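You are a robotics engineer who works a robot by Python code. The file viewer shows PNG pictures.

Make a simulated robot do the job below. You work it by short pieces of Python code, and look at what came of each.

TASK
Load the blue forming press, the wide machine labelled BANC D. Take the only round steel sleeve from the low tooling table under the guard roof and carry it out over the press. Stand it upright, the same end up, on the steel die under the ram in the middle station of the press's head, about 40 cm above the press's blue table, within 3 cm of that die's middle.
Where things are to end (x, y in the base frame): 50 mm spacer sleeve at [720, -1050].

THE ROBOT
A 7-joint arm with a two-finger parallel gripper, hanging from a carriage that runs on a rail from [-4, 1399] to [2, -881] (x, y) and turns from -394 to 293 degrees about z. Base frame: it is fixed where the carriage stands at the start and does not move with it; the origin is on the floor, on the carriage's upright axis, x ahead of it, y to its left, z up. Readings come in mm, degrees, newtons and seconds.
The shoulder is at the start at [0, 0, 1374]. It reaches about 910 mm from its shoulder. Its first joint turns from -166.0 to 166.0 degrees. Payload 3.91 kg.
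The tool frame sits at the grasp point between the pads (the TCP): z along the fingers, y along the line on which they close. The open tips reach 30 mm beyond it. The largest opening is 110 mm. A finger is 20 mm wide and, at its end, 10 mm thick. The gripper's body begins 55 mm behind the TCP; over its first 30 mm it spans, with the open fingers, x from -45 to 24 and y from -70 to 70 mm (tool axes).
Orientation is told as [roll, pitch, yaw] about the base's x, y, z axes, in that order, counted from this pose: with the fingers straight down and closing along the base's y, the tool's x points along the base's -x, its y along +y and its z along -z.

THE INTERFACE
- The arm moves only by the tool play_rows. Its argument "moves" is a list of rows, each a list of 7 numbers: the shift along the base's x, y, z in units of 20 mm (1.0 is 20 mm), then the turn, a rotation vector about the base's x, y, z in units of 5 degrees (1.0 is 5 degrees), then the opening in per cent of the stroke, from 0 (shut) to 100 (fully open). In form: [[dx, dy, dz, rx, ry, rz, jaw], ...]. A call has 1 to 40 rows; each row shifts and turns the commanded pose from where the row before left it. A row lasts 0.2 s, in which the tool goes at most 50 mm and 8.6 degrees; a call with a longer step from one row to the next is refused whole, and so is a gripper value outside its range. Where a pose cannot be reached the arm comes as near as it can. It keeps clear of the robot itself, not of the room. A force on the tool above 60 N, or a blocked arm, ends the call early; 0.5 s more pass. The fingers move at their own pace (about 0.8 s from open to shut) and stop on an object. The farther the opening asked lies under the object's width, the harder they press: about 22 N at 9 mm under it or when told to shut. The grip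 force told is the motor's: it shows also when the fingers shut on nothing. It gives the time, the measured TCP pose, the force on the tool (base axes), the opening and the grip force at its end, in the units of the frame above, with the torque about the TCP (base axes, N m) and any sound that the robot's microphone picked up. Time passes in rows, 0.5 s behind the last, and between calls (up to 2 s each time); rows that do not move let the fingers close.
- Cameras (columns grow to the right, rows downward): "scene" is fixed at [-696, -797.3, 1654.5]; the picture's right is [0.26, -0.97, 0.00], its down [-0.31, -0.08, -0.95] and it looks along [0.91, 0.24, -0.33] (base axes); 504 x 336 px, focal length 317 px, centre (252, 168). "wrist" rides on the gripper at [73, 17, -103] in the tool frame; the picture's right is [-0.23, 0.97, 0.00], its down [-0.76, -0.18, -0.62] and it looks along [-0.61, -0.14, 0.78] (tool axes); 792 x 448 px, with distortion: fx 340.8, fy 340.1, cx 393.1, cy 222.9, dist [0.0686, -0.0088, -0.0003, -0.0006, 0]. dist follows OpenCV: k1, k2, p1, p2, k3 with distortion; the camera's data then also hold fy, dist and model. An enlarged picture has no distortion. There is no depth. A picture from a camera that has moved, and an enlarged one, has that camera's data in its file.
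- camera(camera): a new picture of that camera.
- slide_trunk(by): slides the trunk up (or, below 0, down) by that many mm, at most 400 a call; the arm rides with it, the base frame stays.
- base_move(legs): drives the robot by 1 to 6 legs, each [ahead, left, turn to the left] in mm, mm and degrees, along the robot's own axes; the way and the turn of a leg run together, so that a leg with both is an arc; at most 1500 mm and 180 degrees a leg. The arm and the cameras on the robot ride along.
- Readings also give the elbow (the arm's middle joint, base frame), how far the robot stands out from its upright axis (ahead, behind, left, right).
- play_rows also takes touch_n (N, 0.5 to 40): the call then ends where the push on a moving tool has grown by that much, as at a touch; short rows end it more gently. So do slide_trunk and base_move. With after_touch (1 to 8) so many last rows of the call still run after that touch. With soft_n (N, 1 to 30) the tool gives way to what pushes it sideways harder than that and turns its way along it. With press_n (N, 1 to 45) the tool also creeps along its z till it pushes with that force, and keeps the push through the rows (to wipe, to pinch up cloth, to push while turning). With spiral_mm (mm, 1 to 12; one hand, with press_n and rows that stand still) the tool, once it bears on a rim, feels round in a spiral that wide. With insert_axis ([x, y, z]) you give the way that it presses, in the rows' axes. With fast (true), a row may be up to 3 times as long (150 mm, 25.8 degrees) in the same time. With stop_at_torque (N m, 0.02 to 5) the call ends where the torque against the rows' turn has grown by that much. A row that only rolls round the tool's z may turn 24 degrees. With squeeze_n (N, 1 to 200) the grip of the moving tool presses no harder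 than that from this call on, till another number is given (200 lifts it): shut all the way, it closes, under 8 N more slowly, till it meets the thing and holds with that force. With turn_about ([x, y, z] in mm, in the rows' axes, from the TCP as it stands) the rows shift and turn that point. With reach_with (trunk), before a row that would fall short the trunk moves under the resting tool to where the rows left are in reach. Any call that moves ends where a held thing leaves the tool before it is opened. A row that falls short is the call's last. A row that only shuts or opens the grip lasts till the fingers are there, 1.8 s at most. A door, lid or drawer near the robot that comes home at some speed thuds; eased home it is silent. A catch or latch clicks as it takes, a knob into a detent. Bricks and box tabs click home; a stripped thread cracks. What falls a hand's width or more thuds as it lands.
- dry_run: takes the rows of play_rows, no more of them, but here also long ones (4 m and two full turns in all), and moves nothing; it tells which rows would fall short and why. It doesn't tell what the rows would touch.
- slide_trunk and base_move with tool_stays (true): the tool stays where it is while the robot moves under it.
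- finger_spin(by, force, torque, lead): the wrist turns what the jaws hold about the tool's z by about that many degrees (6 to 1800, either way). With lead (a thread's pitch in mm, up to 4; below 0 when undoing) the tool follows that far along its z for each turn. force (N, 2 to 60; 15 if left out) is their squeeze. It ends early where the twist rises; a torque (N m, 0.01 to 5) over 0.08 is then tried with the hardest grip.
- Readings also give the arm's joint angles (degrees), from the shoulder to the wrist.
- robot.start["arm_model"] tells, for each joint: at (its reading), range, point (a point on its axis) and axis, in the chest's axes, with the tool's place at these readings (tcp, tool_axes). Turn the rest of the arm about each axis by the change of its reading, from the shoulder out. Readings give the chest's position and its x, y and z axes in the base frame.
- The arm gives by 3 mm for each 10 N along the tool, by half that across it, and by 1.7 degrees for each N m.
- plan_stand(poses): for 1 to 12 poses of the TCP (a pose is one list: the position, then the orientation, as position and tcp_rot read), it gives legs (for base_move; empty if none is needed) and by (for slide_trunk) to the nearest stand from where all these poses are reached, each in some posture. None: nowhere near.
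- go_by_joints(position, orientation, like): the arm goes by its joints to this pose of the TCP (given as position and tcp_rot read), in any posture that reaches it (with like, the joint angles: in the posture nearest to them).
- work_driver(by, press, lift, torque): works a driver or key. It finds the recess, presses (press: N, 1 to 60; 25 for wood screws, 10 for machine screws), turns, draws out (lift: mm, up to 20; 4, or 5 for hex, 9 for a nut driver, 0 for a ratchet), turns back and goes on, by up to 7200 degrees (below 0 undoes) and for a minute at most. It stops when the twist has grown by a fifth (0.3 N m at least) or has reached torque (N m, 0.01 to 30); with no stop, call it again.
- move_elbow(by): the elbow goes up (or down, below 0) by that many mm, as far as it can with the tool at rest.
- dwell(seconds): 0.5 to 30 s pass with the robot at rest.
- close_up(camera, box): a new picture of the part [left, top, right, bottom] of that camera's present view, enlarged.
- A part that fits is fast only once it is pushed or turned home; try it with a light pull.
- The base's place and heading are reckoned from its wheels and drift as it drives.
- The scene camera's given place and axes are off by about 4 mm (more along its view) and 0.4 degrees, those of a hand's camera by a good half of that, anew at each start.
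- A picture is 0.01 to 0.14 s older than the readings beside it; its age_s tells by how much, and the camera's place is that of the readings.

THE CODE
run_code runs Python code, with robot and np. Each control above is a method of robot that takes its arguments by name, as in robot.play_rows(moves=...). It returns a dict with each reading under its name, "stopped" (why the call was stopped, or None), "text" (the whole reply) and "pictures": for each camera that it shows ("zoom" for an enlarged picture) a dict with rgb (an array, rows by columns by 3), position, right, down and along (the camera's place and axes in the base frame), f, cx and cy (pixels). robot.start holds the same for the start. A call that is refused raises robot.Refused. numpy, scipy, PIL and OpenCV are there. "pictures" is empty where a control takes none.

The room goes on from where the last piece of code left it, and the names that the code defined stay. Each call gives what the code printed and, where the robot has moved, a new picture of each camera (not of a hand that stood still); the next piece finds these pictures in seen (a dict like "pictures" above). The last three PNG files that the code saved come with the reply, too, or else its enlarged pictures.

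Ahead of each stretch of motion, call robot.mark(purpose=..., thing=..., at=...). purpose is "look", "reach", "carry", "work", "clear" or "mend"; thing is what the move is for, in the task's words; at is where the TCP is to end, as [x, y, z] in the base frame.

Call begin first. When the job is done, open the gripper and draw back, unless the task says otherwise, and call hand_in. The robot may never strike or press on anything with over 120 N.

Request:
begin()

```text
The code runs in /workdir/runs/start0.
clock: 0.0
position: [406.1, -114.4, 711.4]
tcp_rot: [0.0, 0.1, 0.0]
force: [0.3, 0.6, 0.2]
wrist_torque: [-0.02, 0.02, -0.01]
opening: 110.1
grasp_force: 0.1
joint angles: [24.1, 9.4, -10.3, 67.8, 1.7, -77.1, -14.4]
elbow: [87.4, -32.1, 1028.5]
trunk travel left (down, up): [-297.0, 283.0]
robot x, y, heading: [1.5, 2.1, -0.0]
stands out: [453.0, 94.0, 121.0, 185.0]
chest position: [0.1, 0.6, 1374.5]
chest axes: [[1.0, 0.0, 0.0], [0.0, 1.0, 0.0], [0.0, 0.0, 1.0]]
at 0 s; pictures: scene, wrist
```

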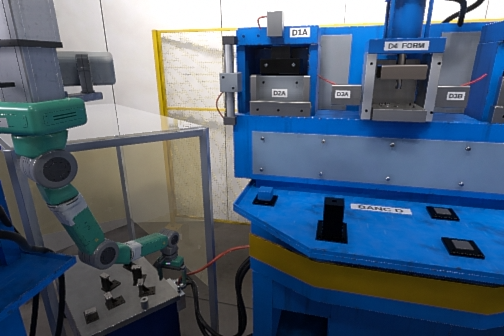

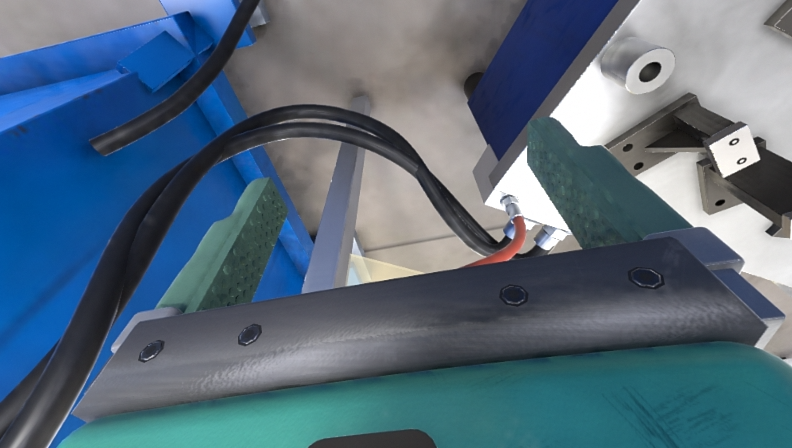

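```python
import json
from PIL import Image
s=robot.start
for k,v in s.items():
    if k!='pictures': print(k,':',v)
for c,p in s['pictures'].items():
    print(c,{k:v for k,v in p.items() if k!='rgb'})
def zoom(cam,box,name):
    r=robot.close_up(camera=cam,box=box)
    p=r['pictures']['zoom']
    Image.fromarray(p['rgb']).save(name)
    print(name,p['rgb'].shape,{k:v for k,v in p.items() if k!='rgb'})
    return p
z1=zoom('scene',[40,200,244,336],'z1.png')
z2=zoom('scene',[340,20,490,130],'z2.png')
z3=zoom('scene',[0,0,504,336],'z3.png')
```

```text
stopped : None
text : clock: 0.0
position: [406.1, -114.4, 711.4]
tcp_rot: [0.0, 0.1, 0.0]
force: [0.3, 0.6, 0.2]
wrist_torque: [-0.02, 0.02, -0.01]
opening: 110.1
grasp_force: 0.1
joint angles: [24.1, 9.4, -10.3, 67.8, 1.7, -77.1, -14.4]
elbow: [87.4, -32.1, 1028.5]
trunk travel left (down, up): [-297.0, 283.0]
robot x, y, heading: [1.5, 2.1, -0.0]
stands out: [453.0, 94.0, 121.0, 185.0]
chest position: [0.1, 0.6, 1374.5]
chest axes: [[1.0, 0.0, 0.0], [0.0, 1.0, 0.0], [0.0, 0.0, 1.0]]
clock : 0.0
position : [406.1, -114.4, 711.4]
tcp_rot : [0.0, 0.1, 0.0]
force : [0.3, 0.6, 0.2]
wrist_torque : [-0.02, 0.02, -0.01]
opening : 110.1
grasp_force : 0.1
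joint angles : [24.1, 9.4, -10.3, 67.8, 1.7, -77.1, -14.4]
elbow : [87.4, -32.1, 1028.5]
trunk travel left (down, up) : [-297.0, 283.0]
robot x, y, heading : [1.5, 2.1, -0.0]
stands out : [453.0, 94.0, 121.0, 185.0]
chest position : [0.1, 0.6, 1374.5]
chest axes : [[1.0, 0.0, 0.0], [0.0, 1.0, 0.0], [0.0, 0.0, 1.0]]
arm_model : {'at': [24.13, 9.41, -10.29, 67.79, 1.72, -77.05, -14.36], 'range': [[-164.0, 164.0], [-66.0, 124.0], [-147.0, 147.0], [2.0, 147.0], [-164.0, 164.0], [-115.0, 115.0], [-172.0, 172.0]], 'point': [[0.0, 0.0, 102.8], [0.0, 0.0, 0.0], [15.9, -7.1, -105.2], [89.0, -32.5, -344.8], [184.7, -58.2, -406.0], [405.8, -114.8, -458.5], [405.8, -114.8, -528.5]], 'axis': [[0.0, 0.0, -1.0], [-0.4088, -0.9126, 0.0], [0.1492, -0.0669, -0.9865], [-0.2415, -0.97, 0.0292], [0.9441, -0.2418, -0.224], [-0.2481, -0.9687, 0.0], [0.0001, 0.0, -1.0]], 'slides': [False, False, False, False, False, False, False], 'tcp': [405.8, -114.8, -663.5], 'tool_axes': [[-1.0, 0.0, -0.0001], [0.0, 1.0, 0.0], [0.0001, 0.0, -1.0]]}
scene {'position': array([-696. , -797.3, 1654.5]), 'right': array([ 0.2572, -0.9664,  0.    ]), 'down': array([-0.3145, -0.0837, -0.9456]), 'along': array([ 0.9138,  0.2432, -0.3254]), 'f': 316.7, 'cx': 252.0, 'cy': 168.0, 'age_s': 0.129}
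wrist {'position': array([333.1, -98.8, 812.2]), 'right': array([ 2.284e-01,  9.735e-01, -7.000e-04]), 'down': array([ 0.7614, -0.1781,  0.6234]), 'along': array([ 0.6068, -0.1429, -0.7819]), 'f': 340.8, 'cx': 393.1, 'cy': 222.9, 'fy': 340.1, 'dist': array([ 0.0686, -0.0088, -0.0003, -0.0006,  0.    ]), 'model': 'radial', 'age_s': 0.039}
z1.png (336, 504, 3) {'position': array([-696. , -797.3, 1654.5]), 'right': array([ 0.2572, -0.9664,  0.    ]), 'down': array([-0.3145, -0.0837, -0.9456]), 'along': array([ 0.9138,  0.2432, -0.3254]), 'f': 782.4, 'cx': 523.8, 'cy': -79.1, 'age_s': 0.129}
z2.png (336, 504, 3) {'position': array([-696. , -797.3, 1654.5]), 'right': array([ 0.2572, -0.9664,  0.    ]), 'down': array([-0.3145, -0.0837, -0.9456]), 'along': array([ 0.9138,  0.2432, -0.3254]), 'f': 967.3, 'cx': -245.9, 'cy': 452.1, 'age_s': 0.129}
z3.png (336, 504, 3) {'position': array([-696. , -797.3, 1654.5]), 'right': array([ 0.2572, -0.9664,  0.    ]), 'down': array([-0.3145, -0.0837, -0.9456]), 'along': array([ 0.9138,  0.2432, -0.3254]), 'f': 316.7, 'cx': 252.0, 'cy': 168.0, 'age_s': 0.129}
at 0 s; pictures: z1.png, z2.png, z3.png
```

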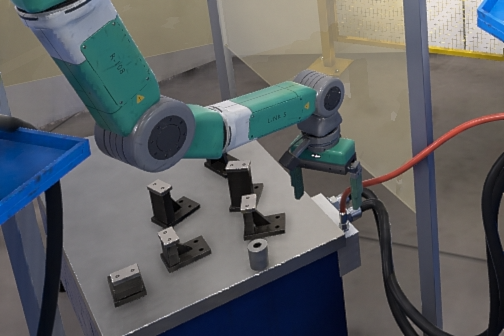

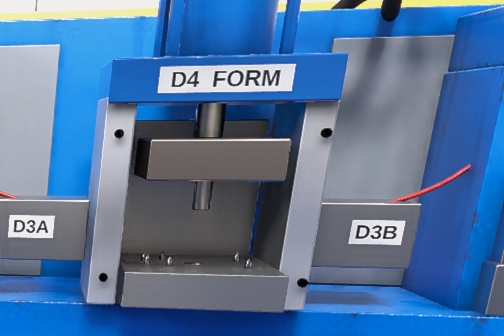

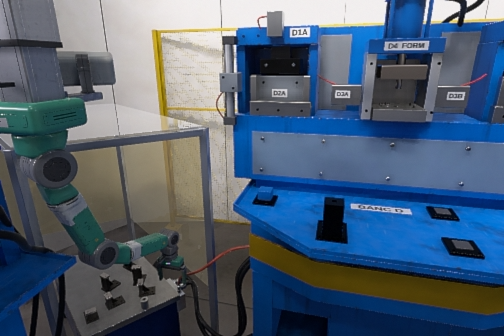

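```python
def zoom(cam,box,name,scale=2):
    r=robot.close_up(camera=cam,box=box)
    p=r['pictures']['zoom']
    im=Image.fromarray(p['rgb']); 
    if scale!=1: im=im.resize((im.width*scale,im.height*scale),Image.LANCZOS)
    im.save(name)
    print(name,p['rgb'].shape,{k:v for k,v in p.items() if k in('f','cx','cy')})
    return p
zs=zoom('scene',[112,272,196,328],'z1.png')
zd=zoom('scene',[358,70,442,126],'z2.png')
zg=zoom('scene',[0,40,270,220],'z3.png')
```

```text
z1.png (336, 504, 3) {'f': 1900.0, 'cx': 840.0, 'cy': -624.0}
z2.png (336, 504, 3) {'f': 1900.0, 'cx': -636.0, 'cy': 588.0}
z3.png (336, 504, 3) {'f': 591.1, 'cx': 470.4, 'cy': 238.9}
at 0 s; pictures: z1.png, z2.png, z3.png
```

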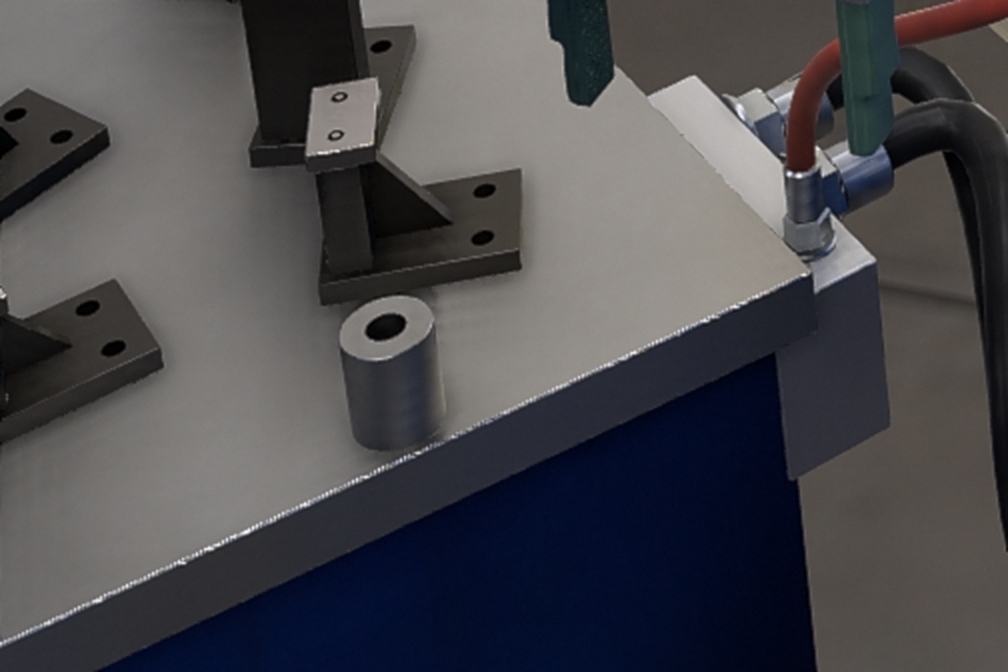

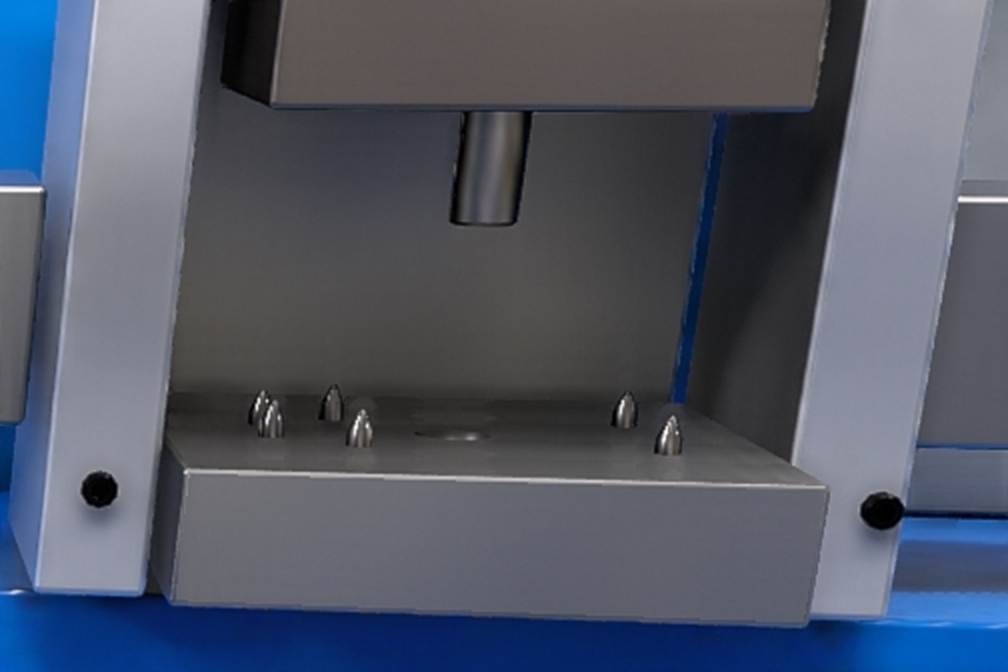

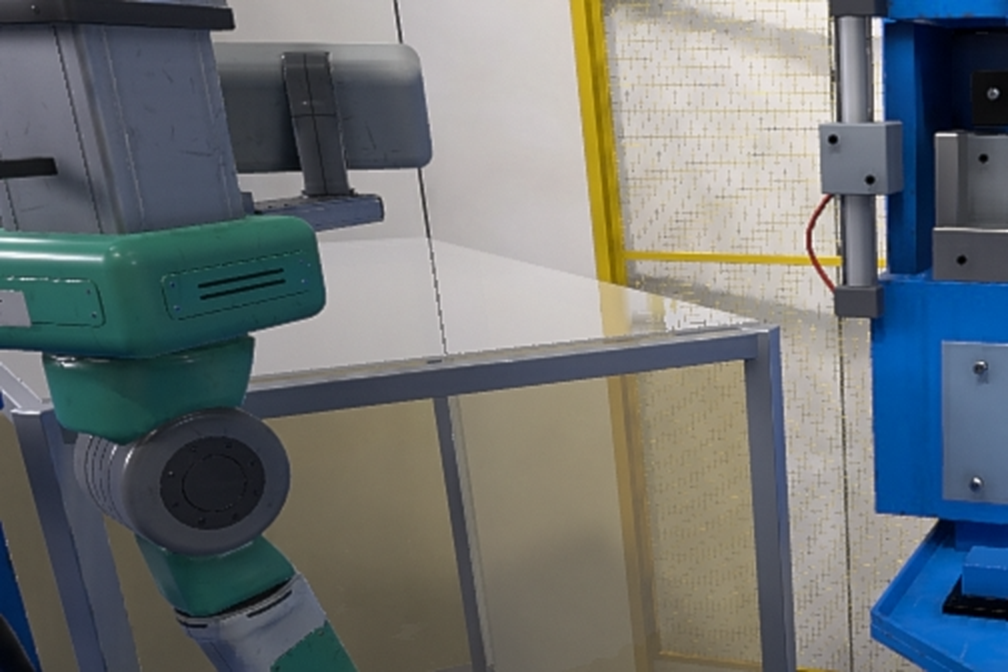

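```python
import cv2
def ray(p,u,v):
    fx=p['f']; fy=p.get('fy',fx)
    if p.get('dist') is not None:
        K=np.array([[fx,0,p['cx']],[0,fy,p['cy']],[0,0,1.]])
        x,y=cv2.undistortPoints(np.array([[[u,v]]],float),K,np.array(p['dist'],float))[0,0]
    else: x,y=(u-p['cx'])/fx,(v-p['cy'])/fy
    d=np.array(p['along'])+x*np.array(p['right'])+y*np.array(p['down'])
    return np.array(p['position'],float),d/np.linalg.norm(d)
def tri(*rs):
    A=np.zeros((3,3));b=np.zeros(3)
    for o,d in rs:
        M=np.eye(3)-np.outer(d,d);A+=M;b+=M@o
    P=np.linalg.solve(A,b)
    return P.round(1),[round(float(np.linalg.norm(np.cross(P-o,d))),1) for o,d in rs]
def hit(r,ax,val):
    o,d=r; return (o+d*(val-o[ax])/d[ax]).round(1)
def proj(p,P):
    P=np.atleast_2d(np.array(P,float))-p['position']
    c=np.stack([P@p['right'],P@p['down'],P@p['along']],1)
    fx=p['f']; fy=p.get('fy',fx)
    K=np.array([[fx,0,p['cx']],[0,fy,p['cy']],[0,0,1.]])
    d=np.array(p['dist'],float) if p.get('dist') is not None else np.zeros(5)
    return cv2.projectPoints(c,np.zeros(3),np.zeros(3),K,d)[0][:,0]
S0=s['pictures']['scene'];W0=s['pictures']['wrist']
zw=zoom('wrist',[570,10,730,120],'z1.png',1)
zw2=zoom('wrist',[220,60,520,320],'z2.png',1)
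zw3=zoom('wrist',[0,0,300,200],'z3.png',1)
print(tri(ray(zs,193,163),ray(W0,650,71)))
print(zw.keys(), zw['along'])
```

```text
z1.png (447, 792, 3) {'f': 1412.1, 'cx': -618.2, 'cy': 850.8}
z2.png (447, 792, 3) {'f': 591.8, 'cx': 434.4, 'cy': 279.0}
z3.png (447, 792, 3) {'f': 780.8, 'cx': 899.5, 'cy': 495.9}
(array([497.8, 130.2, 425.5]), [5.1, 5.1])
dict_keys(['position', 'right', 'down', 'along', 'f', 'cx', 'cy', 'age_s', 'rgb']) [ 0.6068 -0.1429 -0.7819]
at 0 s; pictures: z1.png, z2.png, z3.png
```

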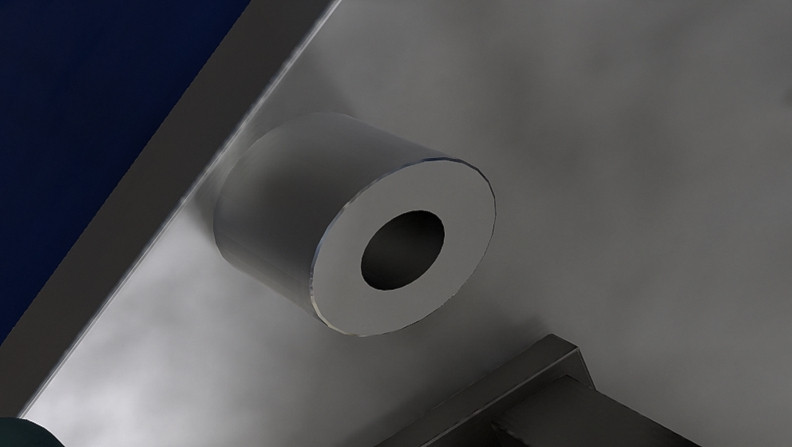

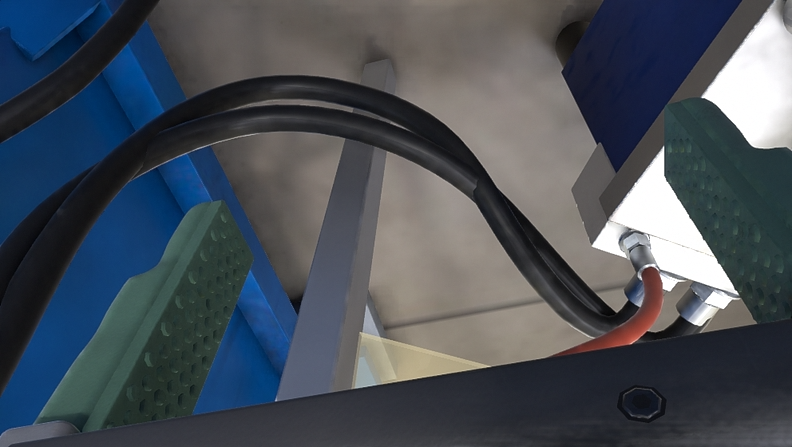

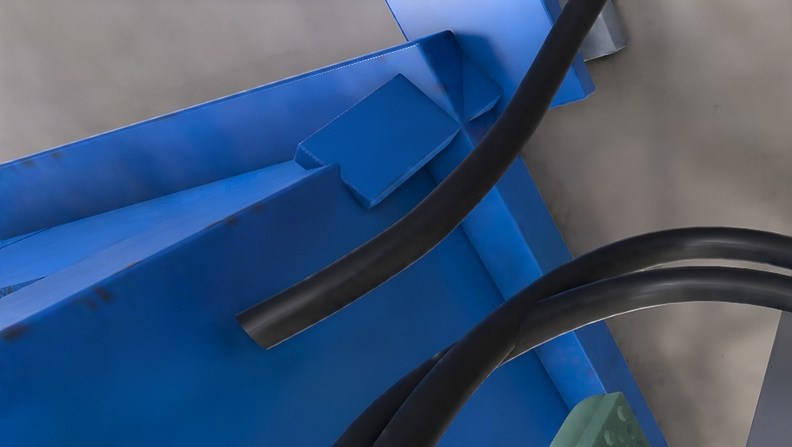

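```python
zw4=zoom('wrist',[590,80,790,220],'z1.png',1)
zs2=zoom('scene',[60,230,219,336],'z2.png')
zs3=zoom('scene',[0,110,339,336],'z3.png')
print('sleeve top',tri(ray(zs,386/2-.25,326/2-.25),ray(zw,403,250)))
print('table corner',tri(ray(zs,811/2,272/2),ray(zw2,609,217)))
print('post foot',hit(ray(zw2,388,60),2,0),hit(ray(zw2,364,65),2,0))
```

```text
z1.png (447, 792, 3) {'f': 1117.7, 'cx': -495.9, 'cy': 455.5}
z2.png (336, 504, 3) {'f': 1003.8, 'cx': 608.6, 'cy': -196.5}
z3.png (336, 504, 3) {'f': 470.8, 'cx': 374.7, 'cy': 86.2}
sleeve top (array([499.3, 131.5, 424.2]), [5.0, 5.0])
table corner (array([640.2, -11.8, 369.2]), [3.7, 3.7])
post foot [ 579.5 -221.8    0. ] [ 578.5 -255.5    0. ]
at 0 s; pictures: z1.png, z2.png, z3.png
```

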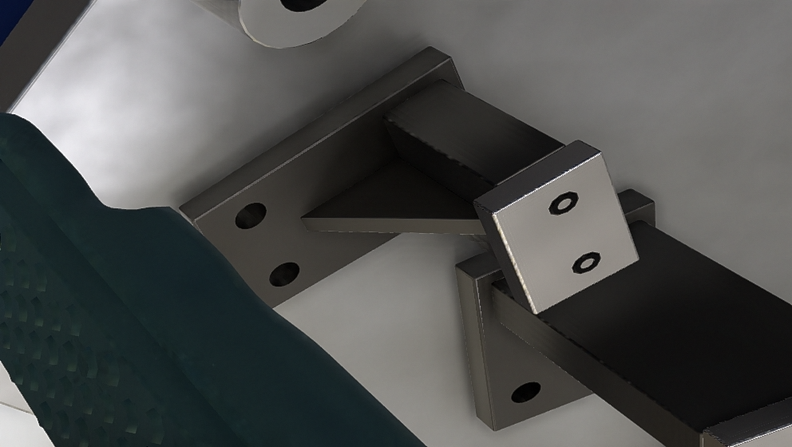

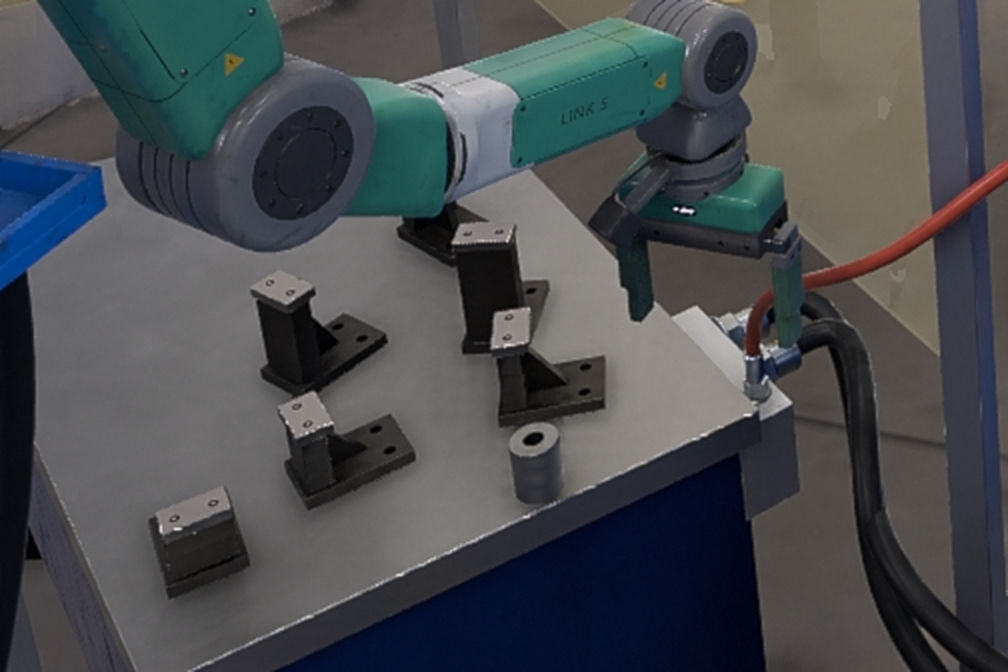

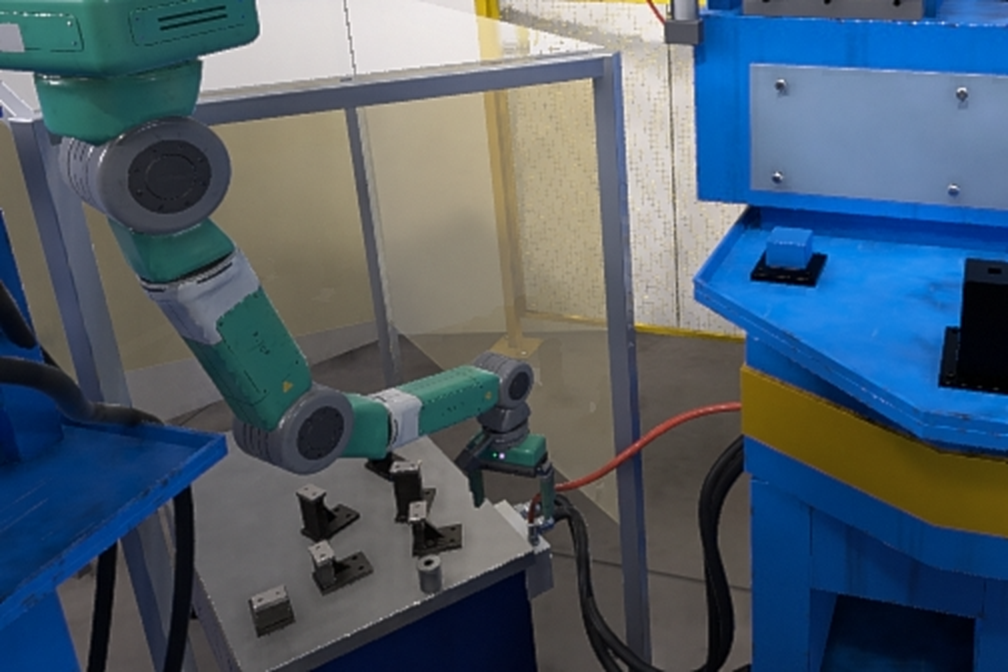

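```python
def R2(p,u,v): return ray(p,u/2-.25,v/2-.25)
print('br hole1',tri(R2(zs,336,135),ray(zw4,563,203)))
print('br hole2',tri(R2(zs,339,97),ray(zw4,586,263)))
print('br base hole1',tri(R2(zs,483,238),ray(zw4,250,215)))
print('br base hole2',tri(R2(zs,484,190),ray(zw4,284,274)))
print('br base corner',tri(R2(zs,320,287),ray(zw4,451,57)))
print('br2 base hole',tri(R2(zs,381,46),ray(zw4,526,392)))
for uv in [(493,213),(602,152),(638,260),(535,313)]: print('br top',hit(ray(zw4,*uv),2,470))
for zt in (415,420,425,430):
    pts=np.array([hit(ray(zw,*uv),2,zt) for uv in [(440,158),(496,210),(360,336),(311,281),(345,207),(460,290),(480,172),(325,322)]])
    A=np.c_[2*pts[:,:2],np.ones(len(pts))];b=(pts[:,:2]**2).sum(1);c=np.linalg.lstsq(A,b,rcond=None)[0]
    print(zt,c[:2],2*np.sqrt(c[2]+c[0]**2+c[1]**2))
# guard post top
def atxy(r,xy):
    o,d=r;t=((np.array(xy)-o[:2])@d[:2])/(d[:2]@d[:2]);return (o+d*t).round(1)
print('post top',atxy(R2(zg,768,330),(580,-250)))
for uv in [(768,330),(30,412),(440,238),(250,385),(435,360)]: print(uv,[hit(R2(zg,*uv),2,z) for z in (1350,1380,1400)])
# die
print('die centre',atxy(R2(zd,453,434),(720,-1050)))
print('ram tip',atxy(R2(zd,484,224),(720,-1050)))
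```

```text
br hole1 (array([578.9, 206. , 456.4]), [8.3, 8.3])
br hole2 (array([603.7, 220. , 457.6]), [8.9, 8.9])
br base hole1 (array([630.2, 168.9, 355.7]), [3.5, 3.5])
br base hole2 (array([674.5, 197.2, 343.1]), [3.7, 3.7])
br base corner (array([558.5, 212. , 381. ]), [7.3, 7.3])
br2 base hole (array([731.3, 288.8, 379.6]), [10.1, 10.1])
br top [573.1 183.5 470. ]
br top [557.6 211.  470. ]
br top [603.8 237.3 470. ]
br top [619.1 209.9 470. ]
415 [503.08796321 142.43404046] 45.500234454719354
420 [500.96059482 139.42087359] 44.91007020344302
425 [498.82356631 136.37119151] 44.360795350720814
430 [496.65329853 133.32872529] 43.797085186695845
post top [ 578.6 -246.9 1366.6]
(768, 330) [array([ 652.2, -215.1, 1350. ]), array([ 519.4, -272.5, 1380. ]), array([ 430.8, -310.7, 1400. ])]
(30, 412) [array([ 123.7,  312.7, 1350. ]), array([  42.9,  203.3, 1380. ]), array([ -10.9,  130.4, 1400. ])]
(440, 238) [array([1289.9,  734.4, 1350. ]), array([1094.3,  583.5, 1380. ]), array([ 963.8,  482.9, 1400. ])]
(250, 385) [array([ 261.1,  192.2, 1350. ]), array([ 166.8,   94.7, 1380. ]), array([ 103.9,   29.7, 1400. ])]
(435, 360) [array([ 405.9,   80.7, 1350. ]), array([ 297.3,   -5.8, 1380. ]), array([ 225. ,  -63.4, 1400. ])]
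die centre [  723.3 -1030.   1471.7]
ram tip [  723.3 -1030.1  1541.6]
at 0 s; pictures: none, as the robot has not moved
```

```python
zc=zoom('scene',[0,0,210,140],'z1.png')
zf=zoom('scene',[135,225,219,281+0],'z2.png')
zf2=zoom('scene',[135,250,219,306],'z2.png')
zp=zoom('scene',[204,0,504,200],'z3.png')
for P in [(406.1,-114.4+55,681.4),(406.1,-114.4+65,681.4),(406.1,-114.4-55,681.4),(406.1,-114.4-65,681.4)]:
    print(P,(proj(zs,P)+.25)*2,(proj(zf2,P)+.25)*2)
print('shoulder',(proj(zg,(0,0,1374.5))+.25)*2,(proj(zg,np.array((0,0,1374.5))+65*np.array([-0.4088,-0.9126,0]))+.25)*2)
```

```text
z1.png (336, 504, 3) {'f': 760.0, 'cx': 604.8, 'cy': 403.2}
z2.png (336, 504, 3) {'f': 1900.0, 'cx': 702.0, 'cy': -342.0}
z2.png (336, 504, 3) {'f': 1900.0, 'cx': 702.0, 'cy': -492.0}
z3.png (336, 504, 3) {'f': 532.0, 'cx': 80.6, 'cy': 282.2}
(406.1, -59.400000000000006, 681.4) [[594.38157687  46.27375112]] [[318.38157687 310.27375112]]
(406.1, -49.400000000000006, 681.4) [[571.74543996  42.07149907]] [[295.74543996 306.07149907]]
(406.1, -169.4, 681.4) [[848.30084676  93.4122172 ]] [[572.30084676 357.4122172 ]]
(406.1, -179.4, 681.4) [[871.84144675  97.78237696]] [[595.84144675 361.78237696]]
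shoulder [[182.06500937 451.52714475]] [[216.40971232 468.20244596]]
at 0 s; pictures: z1.png, z2.png, z3.png
```

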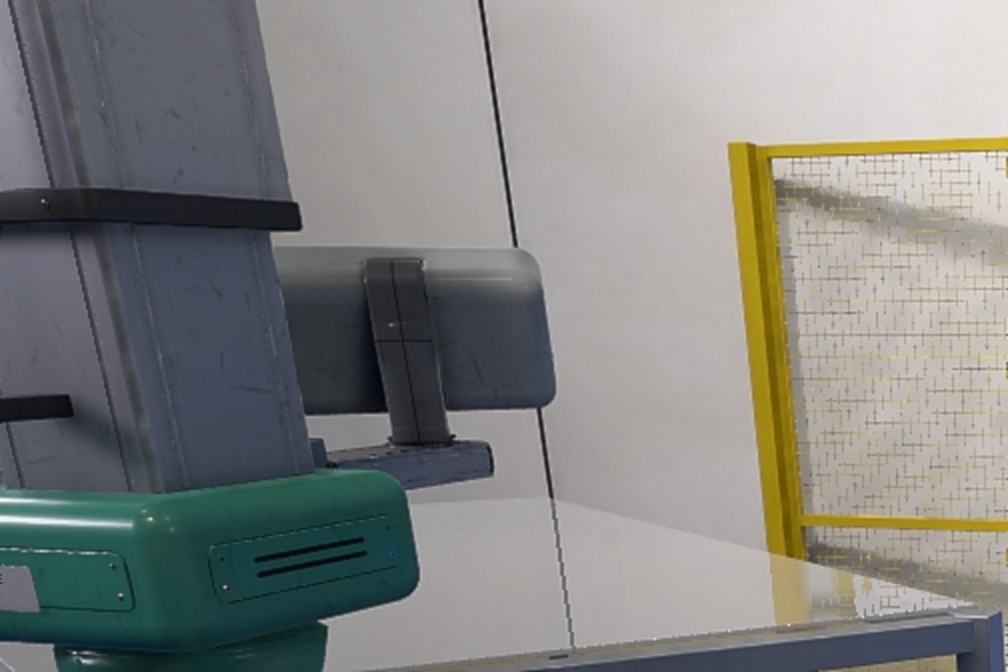

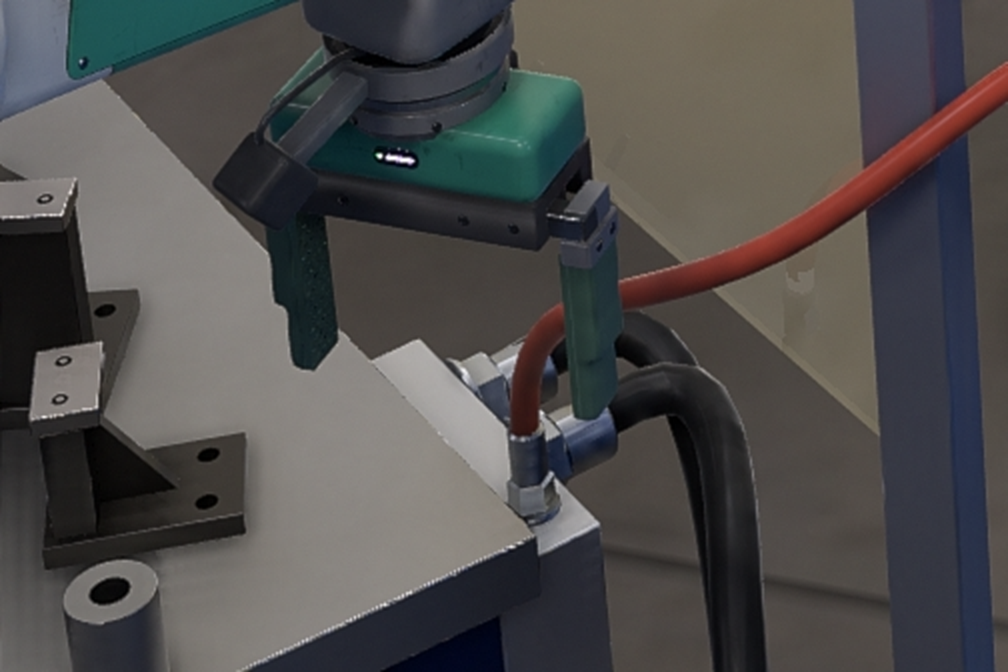

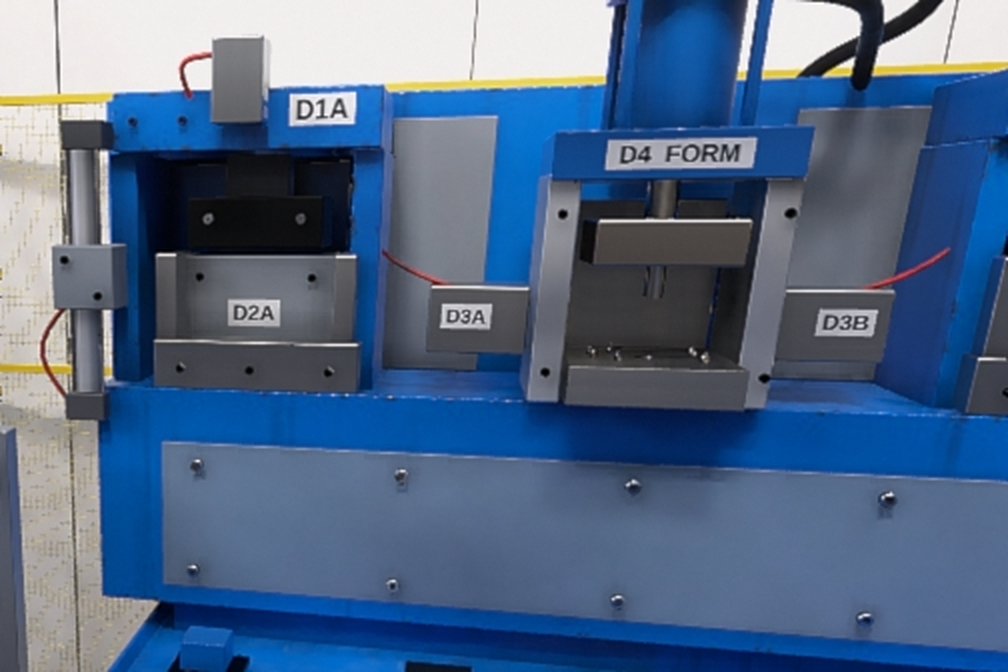

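```python
zj1=zoom('scene',[10,140,94,196],'z1.png')
zj2=zoom('scene',[60,225,144,281],'z2.png')
zj3=zoom('scene',[130,220,214,276],'z3.png')
am=s['arm_model'];ch=np.array(s['chest position'])
for z,i in ((zj1,1),(zj2,3),(zj3,5)):
    for t in (0,40,60): print(i,t,(proj(z,ch+np.array(am['point'][i])+t*np.array(am['axis'][i]))+.25)*2)
```

```text
z1.png (336, 504, 3) {'f': 1900.0, 'cx': 1452.0, 'cy': 168.0}
z2.png (336, 504, 3) {'f': 1900.0, 'cx': 1152.0, 'cy': -342.0}
z3.png (336, 504, 3) {'f': 1900.0, 'cx': 732.0, 'cy': -312.0}
1 0 [[462.39892654 250.12807092]]
1 40 [[529.1458436  282.54854249]]
1 60 [[563.8658958  299.41284896]]
3 0 [[458.34760102 277.18734957]]
3 40 [[548.97675417 311.73780538]]
3 60 [[595.46587804 329.4608047 ]]
5 0 [[451.5840798  168.58023773]]
5 40 [[533.21568917 196.41923618]]
5 60 [[574.84856929 210.61738435]]
at 0 s; pictures: z1.png, z2.png, z3.png
```

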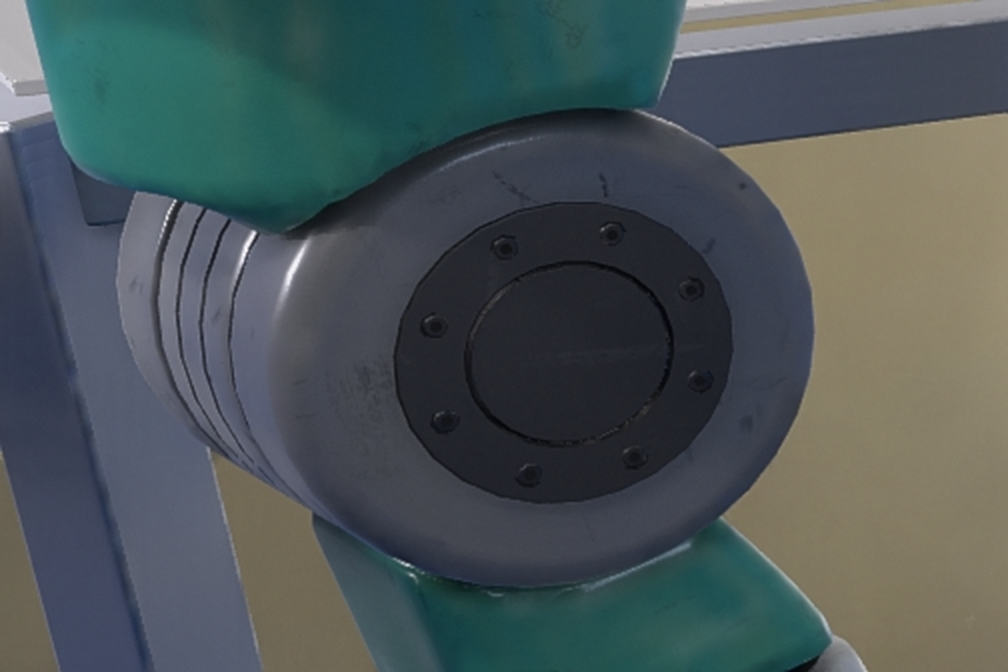

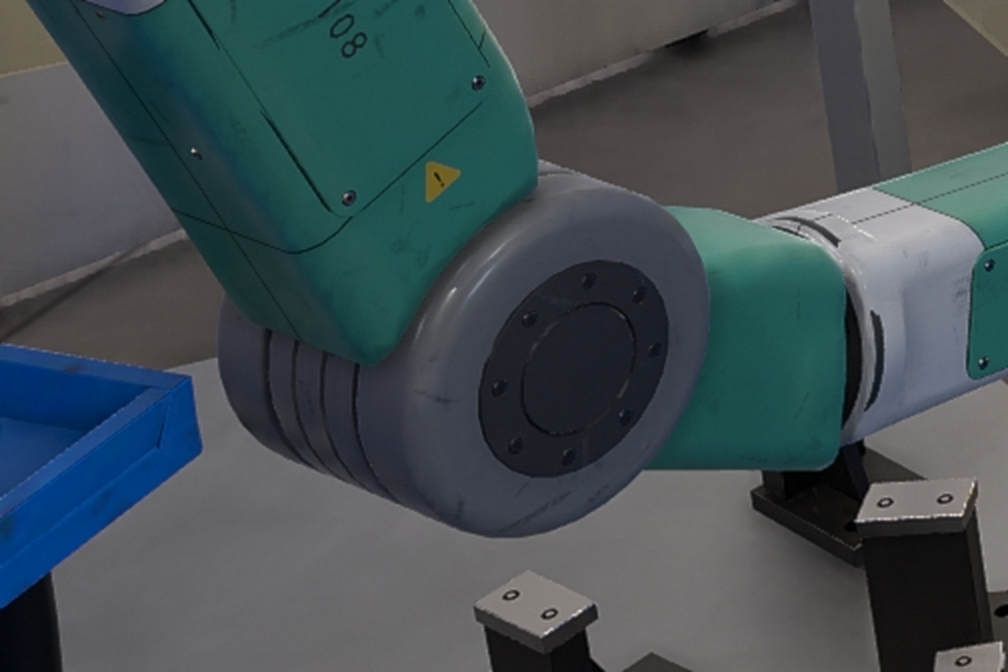

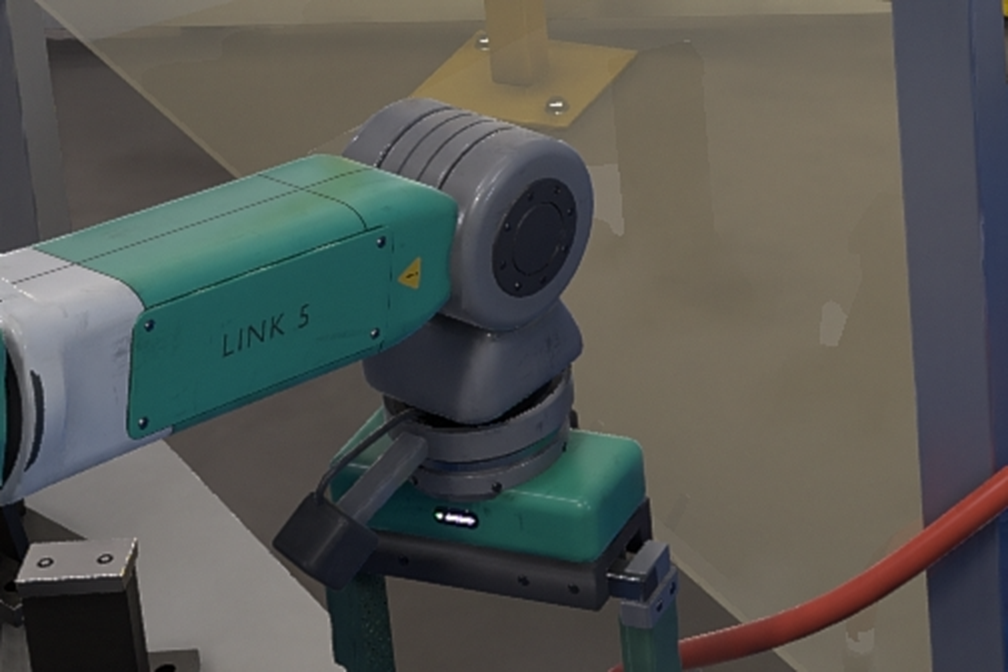

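```python
from scipy.optimize import least_squares
from scipy.spatial.transform import Rotation as Rot
def corr(p,x):
    q=dict(p);R=Rot.from_rotvec(np.radians(x[:3])).as_matrix()
    for k in('right','down','along'): q[k]=R@np.array(p[k])
    q['position']=np.array(p['position'])+x[3:6];return q
h=lambda u,v:np.array([u/2-.25,v/2-.25])
pairs=[((zs,h(386,326)),(zw,(403,250))),((zs,h(811,272)),(zw2,(609,217))),((zs,h(336,135)),(zw4,(563,203))),((zs,h(339,97)),(zw4,(586,263))),((zs,h(483,238)),(zw4,(250,215))),((zs,h(484,190)),(zw4,(284,274))),((zs,h(381,46)),(zw4,(526,392)))]
caps=[(zj1,1,h(569,353),(0.1,0.6,1374.5)),(zj2,3,h(579,370),(88,-32,1029)),(zj3,5,h(537,238),(405.9,-114.4,916.3))]
def res(x,use):
    r=list(x[:3]/0.4)+list(x[3:6]/np.array([7,4,4]))+list(x[6:9]/0.22)+list(x[9:12]/2.3)
    for k,(z,i,uv,P) in enumerate(caps):
        r+=list((proj(corr(z,x[:6]),np.array(P)+x[12+k]*np.array(am['axis'][i]))[0]-uv)/2.0)
    r+=list((proj(corr(zf2,x[:6]),(403,-114.4+60,681.4))[0]-h(308,364))/np.array([2.5,4]))
    r+=list((proj(corr(zf2,x[:6]),(403,-114.4-60,681.4))[0]-h(591,414))/np.array([2.5,4]))
    for j in use:
        (a,ua),(b,ub)=pairs[j]
        o1,d1=ray(corr(a,x[:6]),*ua);o2,d2=ray(corr(b,x[6:12]),*ub)
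        n=np.cross(d1,d2);r.append((o1-o2)@n/np.linalg.norm(n)/1.0)
    return np.array(r)
x0=np.zeros(15);x0[12:]=[62,52,40]
for use in ([],[0,1,2,3,4,5,6]):
    f=least_squares(res,x0,args=(use,));print(f.x.round(2),f.fun.round(1))
    XS=f.x[:6];XW=f.x[6:12]
    for (a,ua),(b,ub) in pairs: print(tri(ray(corr(a,XS),*ua),ray(corr(b,XW),*ub)))
```

```text
[ 4.000e-01 -4.000e-01 -2.000e-02  2.400e-01 -2.000e-01  1.970e+00
 -0.000e+00 -0.000e+00  0.000e+00  0.000e+00 -0.000e+00  0.000e+00
  5.973e+01  5.039e+01  3.836e+01] [ 1.  -1.  -0.1  0.  -0.   0.5 -0.  -0.   0.   0.  -0.   0.   0.2 -0.5
 -0.4  1.   0.  -0.1  0.6 -0.7 -0.4 -0.6]
(array([480.1, 111.2, 468.4]), [0.9, 0.9])
(array([607.9, -23.9, 421.2]), [0.5, 0.5])
(array([557.2, 183.9, 495.2]), [1.0, 1.0])
(array([583.7, 200.2, 492.9]), [0.9, 0.9])
(array([580.9, 129.3, 430.4]), [1.0, 1.0])
(array([610.2, 146.4, 430.9]), [1.2, 1.2])
(array([703.1, 264.3, 421.2]), [0.9, 0.9])
[ 4.400e-01 -3.700e-01 -1.000e-01 -3.700e-01  3.200e-01  1.630e+00
 -1.000e-02 -4.000e-02  7.000e-02  3.300e-01  7.200e-01  1.010e+00
  6.076e+01  5.078e+01  3.914e+01] [ 1.1 -0.9 -0.3 -0.1  0.1  0.4 -0.  -0.2  0.3  0.1  0.3  0.4  0.2 -0.4
 -0.3  0.9  0.1 -0.3  0.4 -0.8 -0.6 -0.8  0.2 -0.8 -0.  -0.2  0.3  0.6
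 -0.5]
(array([481.6, 112.8, 466.8]), [0.1, 0.1])
(array([612.5, -21.7, 416.3]), [0.4, 0.4])
(array([557.2, 183.9, 495.9]), [0.0, 0.0])
(array([582.8, 199.4, 494.5]), [0.1, 0.1])
(array([584.7, 132.4, 426.5]), [0.2, 0.2])
(array([614.8, 150.1, 426.4]), [0.3, 0.3])
(array([699.4, 261.1, 425.5]), [0.2, 0.2])
at 0 s; pictures: none, as the robot has not moved
```

```python
C=lambda p:corr(p,XS)
def RS(p,u,v): return ray(C(p),*h(u,v))
RW=lambda p,u,v:ray(corr(p,XW),u,v)
def circ(pts):
    pts=np.array(pts);A=np.c_[2*pts[:,:2],np.ones(len(pts))];b=(pts[:,:2]**2).sum(1);c=np.linalg.lstsq(A,b,rcond=None)[0]
    return c[:2].round(1),round(2*np.sqrt(c[2]+c[0]**2+c[1]**2),1)
print(circ([hit(RW(zw,*uv),2,467) for uv in [(440,158),(496,210),(360,336),(311,281),(345,207),(460,290),(480,172),(325,322)]]))
for z in (412,417,422): print('bottom',z,[np.linalg.norm(hit(RW(zw,*uv),2,z)[:2]-(481,113)).round(1) for uv in [(330,112),(213,225),(250,147),(220,252)]],[np.linalg.norm(hit(RS(zs,*uv),2,z)[:2]-(481,113)).round(1) for uv in [(390,450),(352,425),(430,437)]])
print('table edge',[hit(RS(zs,*uv),2,417) for uv in [(811,272),(400,461),(0,644),(620,68)]])
print('table',[hit(RS(zs3,*uv),2,417) for uv in [(240,670),(190,565),(425,437)]])
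print('br top',[hit(RW(zw4,*uv),2,495) for uv in [(493,213),(602,152),(638,260),(535,313)]])
print('br3 base',[hit(RS(zs2,*uv),2,417) for uv in [(308,509),(415,460),(286,470)]],'blk',[hit(RS(zs2,*uv),2,417) for uv in [(170,598),(250,567)]])
print('post foot',hit(RW(zw2,388,60),2,0),hit(RW(zw2,364,65),2,0),hit(RW(zw2,396,76),2,0))
print('post top',atxy(RS(zg,768,330),(580,-256)))
for uv in [(768,330),(30,412),(440,238),(250,385),(435,360)]: print(uv,[hit(RS(zg,*uv),2,z) for z in (1370,1382,1395)])
print('head',[hit(RS(zc,*uv),1,0) for uv in [(415,442),(490,460),(395,262),(410,488)]])
print('head',[hit(RS(zc,*uv),0,200) for uv in [(553,405),(535,250),(300,415)]])
print('die centre',atxy(RS(zd,453,434),(720,-1050)))
print('ram tip',atxy(RS(zd,484,224),(720,-1050)))
```

```text
(array([481.6, 112.4]), np.float64(39.7))
bottom 412 [np.float64(18.3), np.float64(18.8), np.float64(16.7), np.float64(20.2)] [np.float64(13.8), np.float64(21.6), np.float64(16.8)]
bottom 417 [np.float64(18.8), np.float64(20.7), np.float64(19.7), np.float64(21.0)] [np.float64(19.4), np.float64(19.5), np.float64(21.3)]
bottom 422 [np.float64(20.0), np.float64(22.9), np.float64(22.6), np.float64(22.1)] [np.float64(25.2), np.float64(19.2), np.float64(26.4)]
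table edge [array([612.3, -22.2, 417. ]), array([458.4,  97.5, 417. ]), array([326.6, 200.7, 417. ]), array([723.4, 140.6, 417. ])]
table [array([238.7, 308.9, 417. ]), array([414.9, 578.8, 417. ]), array([883.7, 388.2, 417. ])]
br top [array([556.6, 164.7, 495. ]), array([542.1, 190.3, 495. ]), array([585.1, 214.9, 495. ]), array([599.3, 189.4, 495. ])]
br3 base [array([410.9, 286.8, 417. ]), array([482.7, 235.6, 417. ]), array([444.7, 335.3, 417. ])] blk [array([302.5, 329.1, 417. ]), array([345.4, 289.9, 417. ])]
post foot [ 580.8 -221.1    0. ] [ 579.9 -254.8    0. ] [ 604.4 -216.3    0. ]
post top [ 576.8 -248.6 1381.6]
(768, 330) [array([ 630.7, -225.3, 1370. ]), array([ 575. , -249.3, 1382. ]), array([ 514.8, -275.3, 1395. ])]
(30, 412) [array([ 114.2,  296.1, 1370. ]), array([  80.2,  250.3, 1382. ]), array([  43.3,  200.6, 1395. ])]
(440, 238) [array([1337.9,  767. , 1370. ]), array([1252.6,  701.4, 1382. ]), array([1160.1,  630.3, 1395. ])]
(250, 385) [array([ 249.1,  177.3, 1370. ]), array([ 209.5,  136.4, 1382. ]), array([ 166.5,   92.1, 1395. ])]
(435, 360) [array([ 391.8,   67.6, 1370. ]), array([ 346.1,   31.3, 1382. ]), array([ 296.7,   -8. , 1395. ])]
head [array([ 192.7,    0. , 1565.8]), array([ 262.7,    0. , 1547. ]), array([ 201.8,    0. , 1681.7]), array([ 181.2,    0. , 1536.2])]
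head [array([ 200. , -108.1, 1591. ]), array([ 200. , -110.7, 1687.8]), array([ 200. ,   98.9, 1582. ])]
die centre [  723.2 -1030.8  1480.8]
ram tip [  723.1 -1031.4  1550.7]
at 0 s; pictures: none, as the robot has not moved
```

```python
zt=zoom('scene',[222,110,504,298],'z1.png')
zl=zoom('scene',[0,180,234,336],'z2.png')
zd2=zoom('scene',[340,40,475,130],'z3.png')
```

```text
z1.png (336, 504, 3) {'f': 566.0, 'cx': 53.6, 'cy': 103.7}
z2.png (336, 504, 3) {'f': 682.1, 'cx': 542.8, 'cy': -25.8}
z3.png (336, 504, 3) {'f': 1182.2, 'cx': -328.5, 'cy': 477.9}
at 0 s; pictures: z1.png, z2.png, z3.png
```

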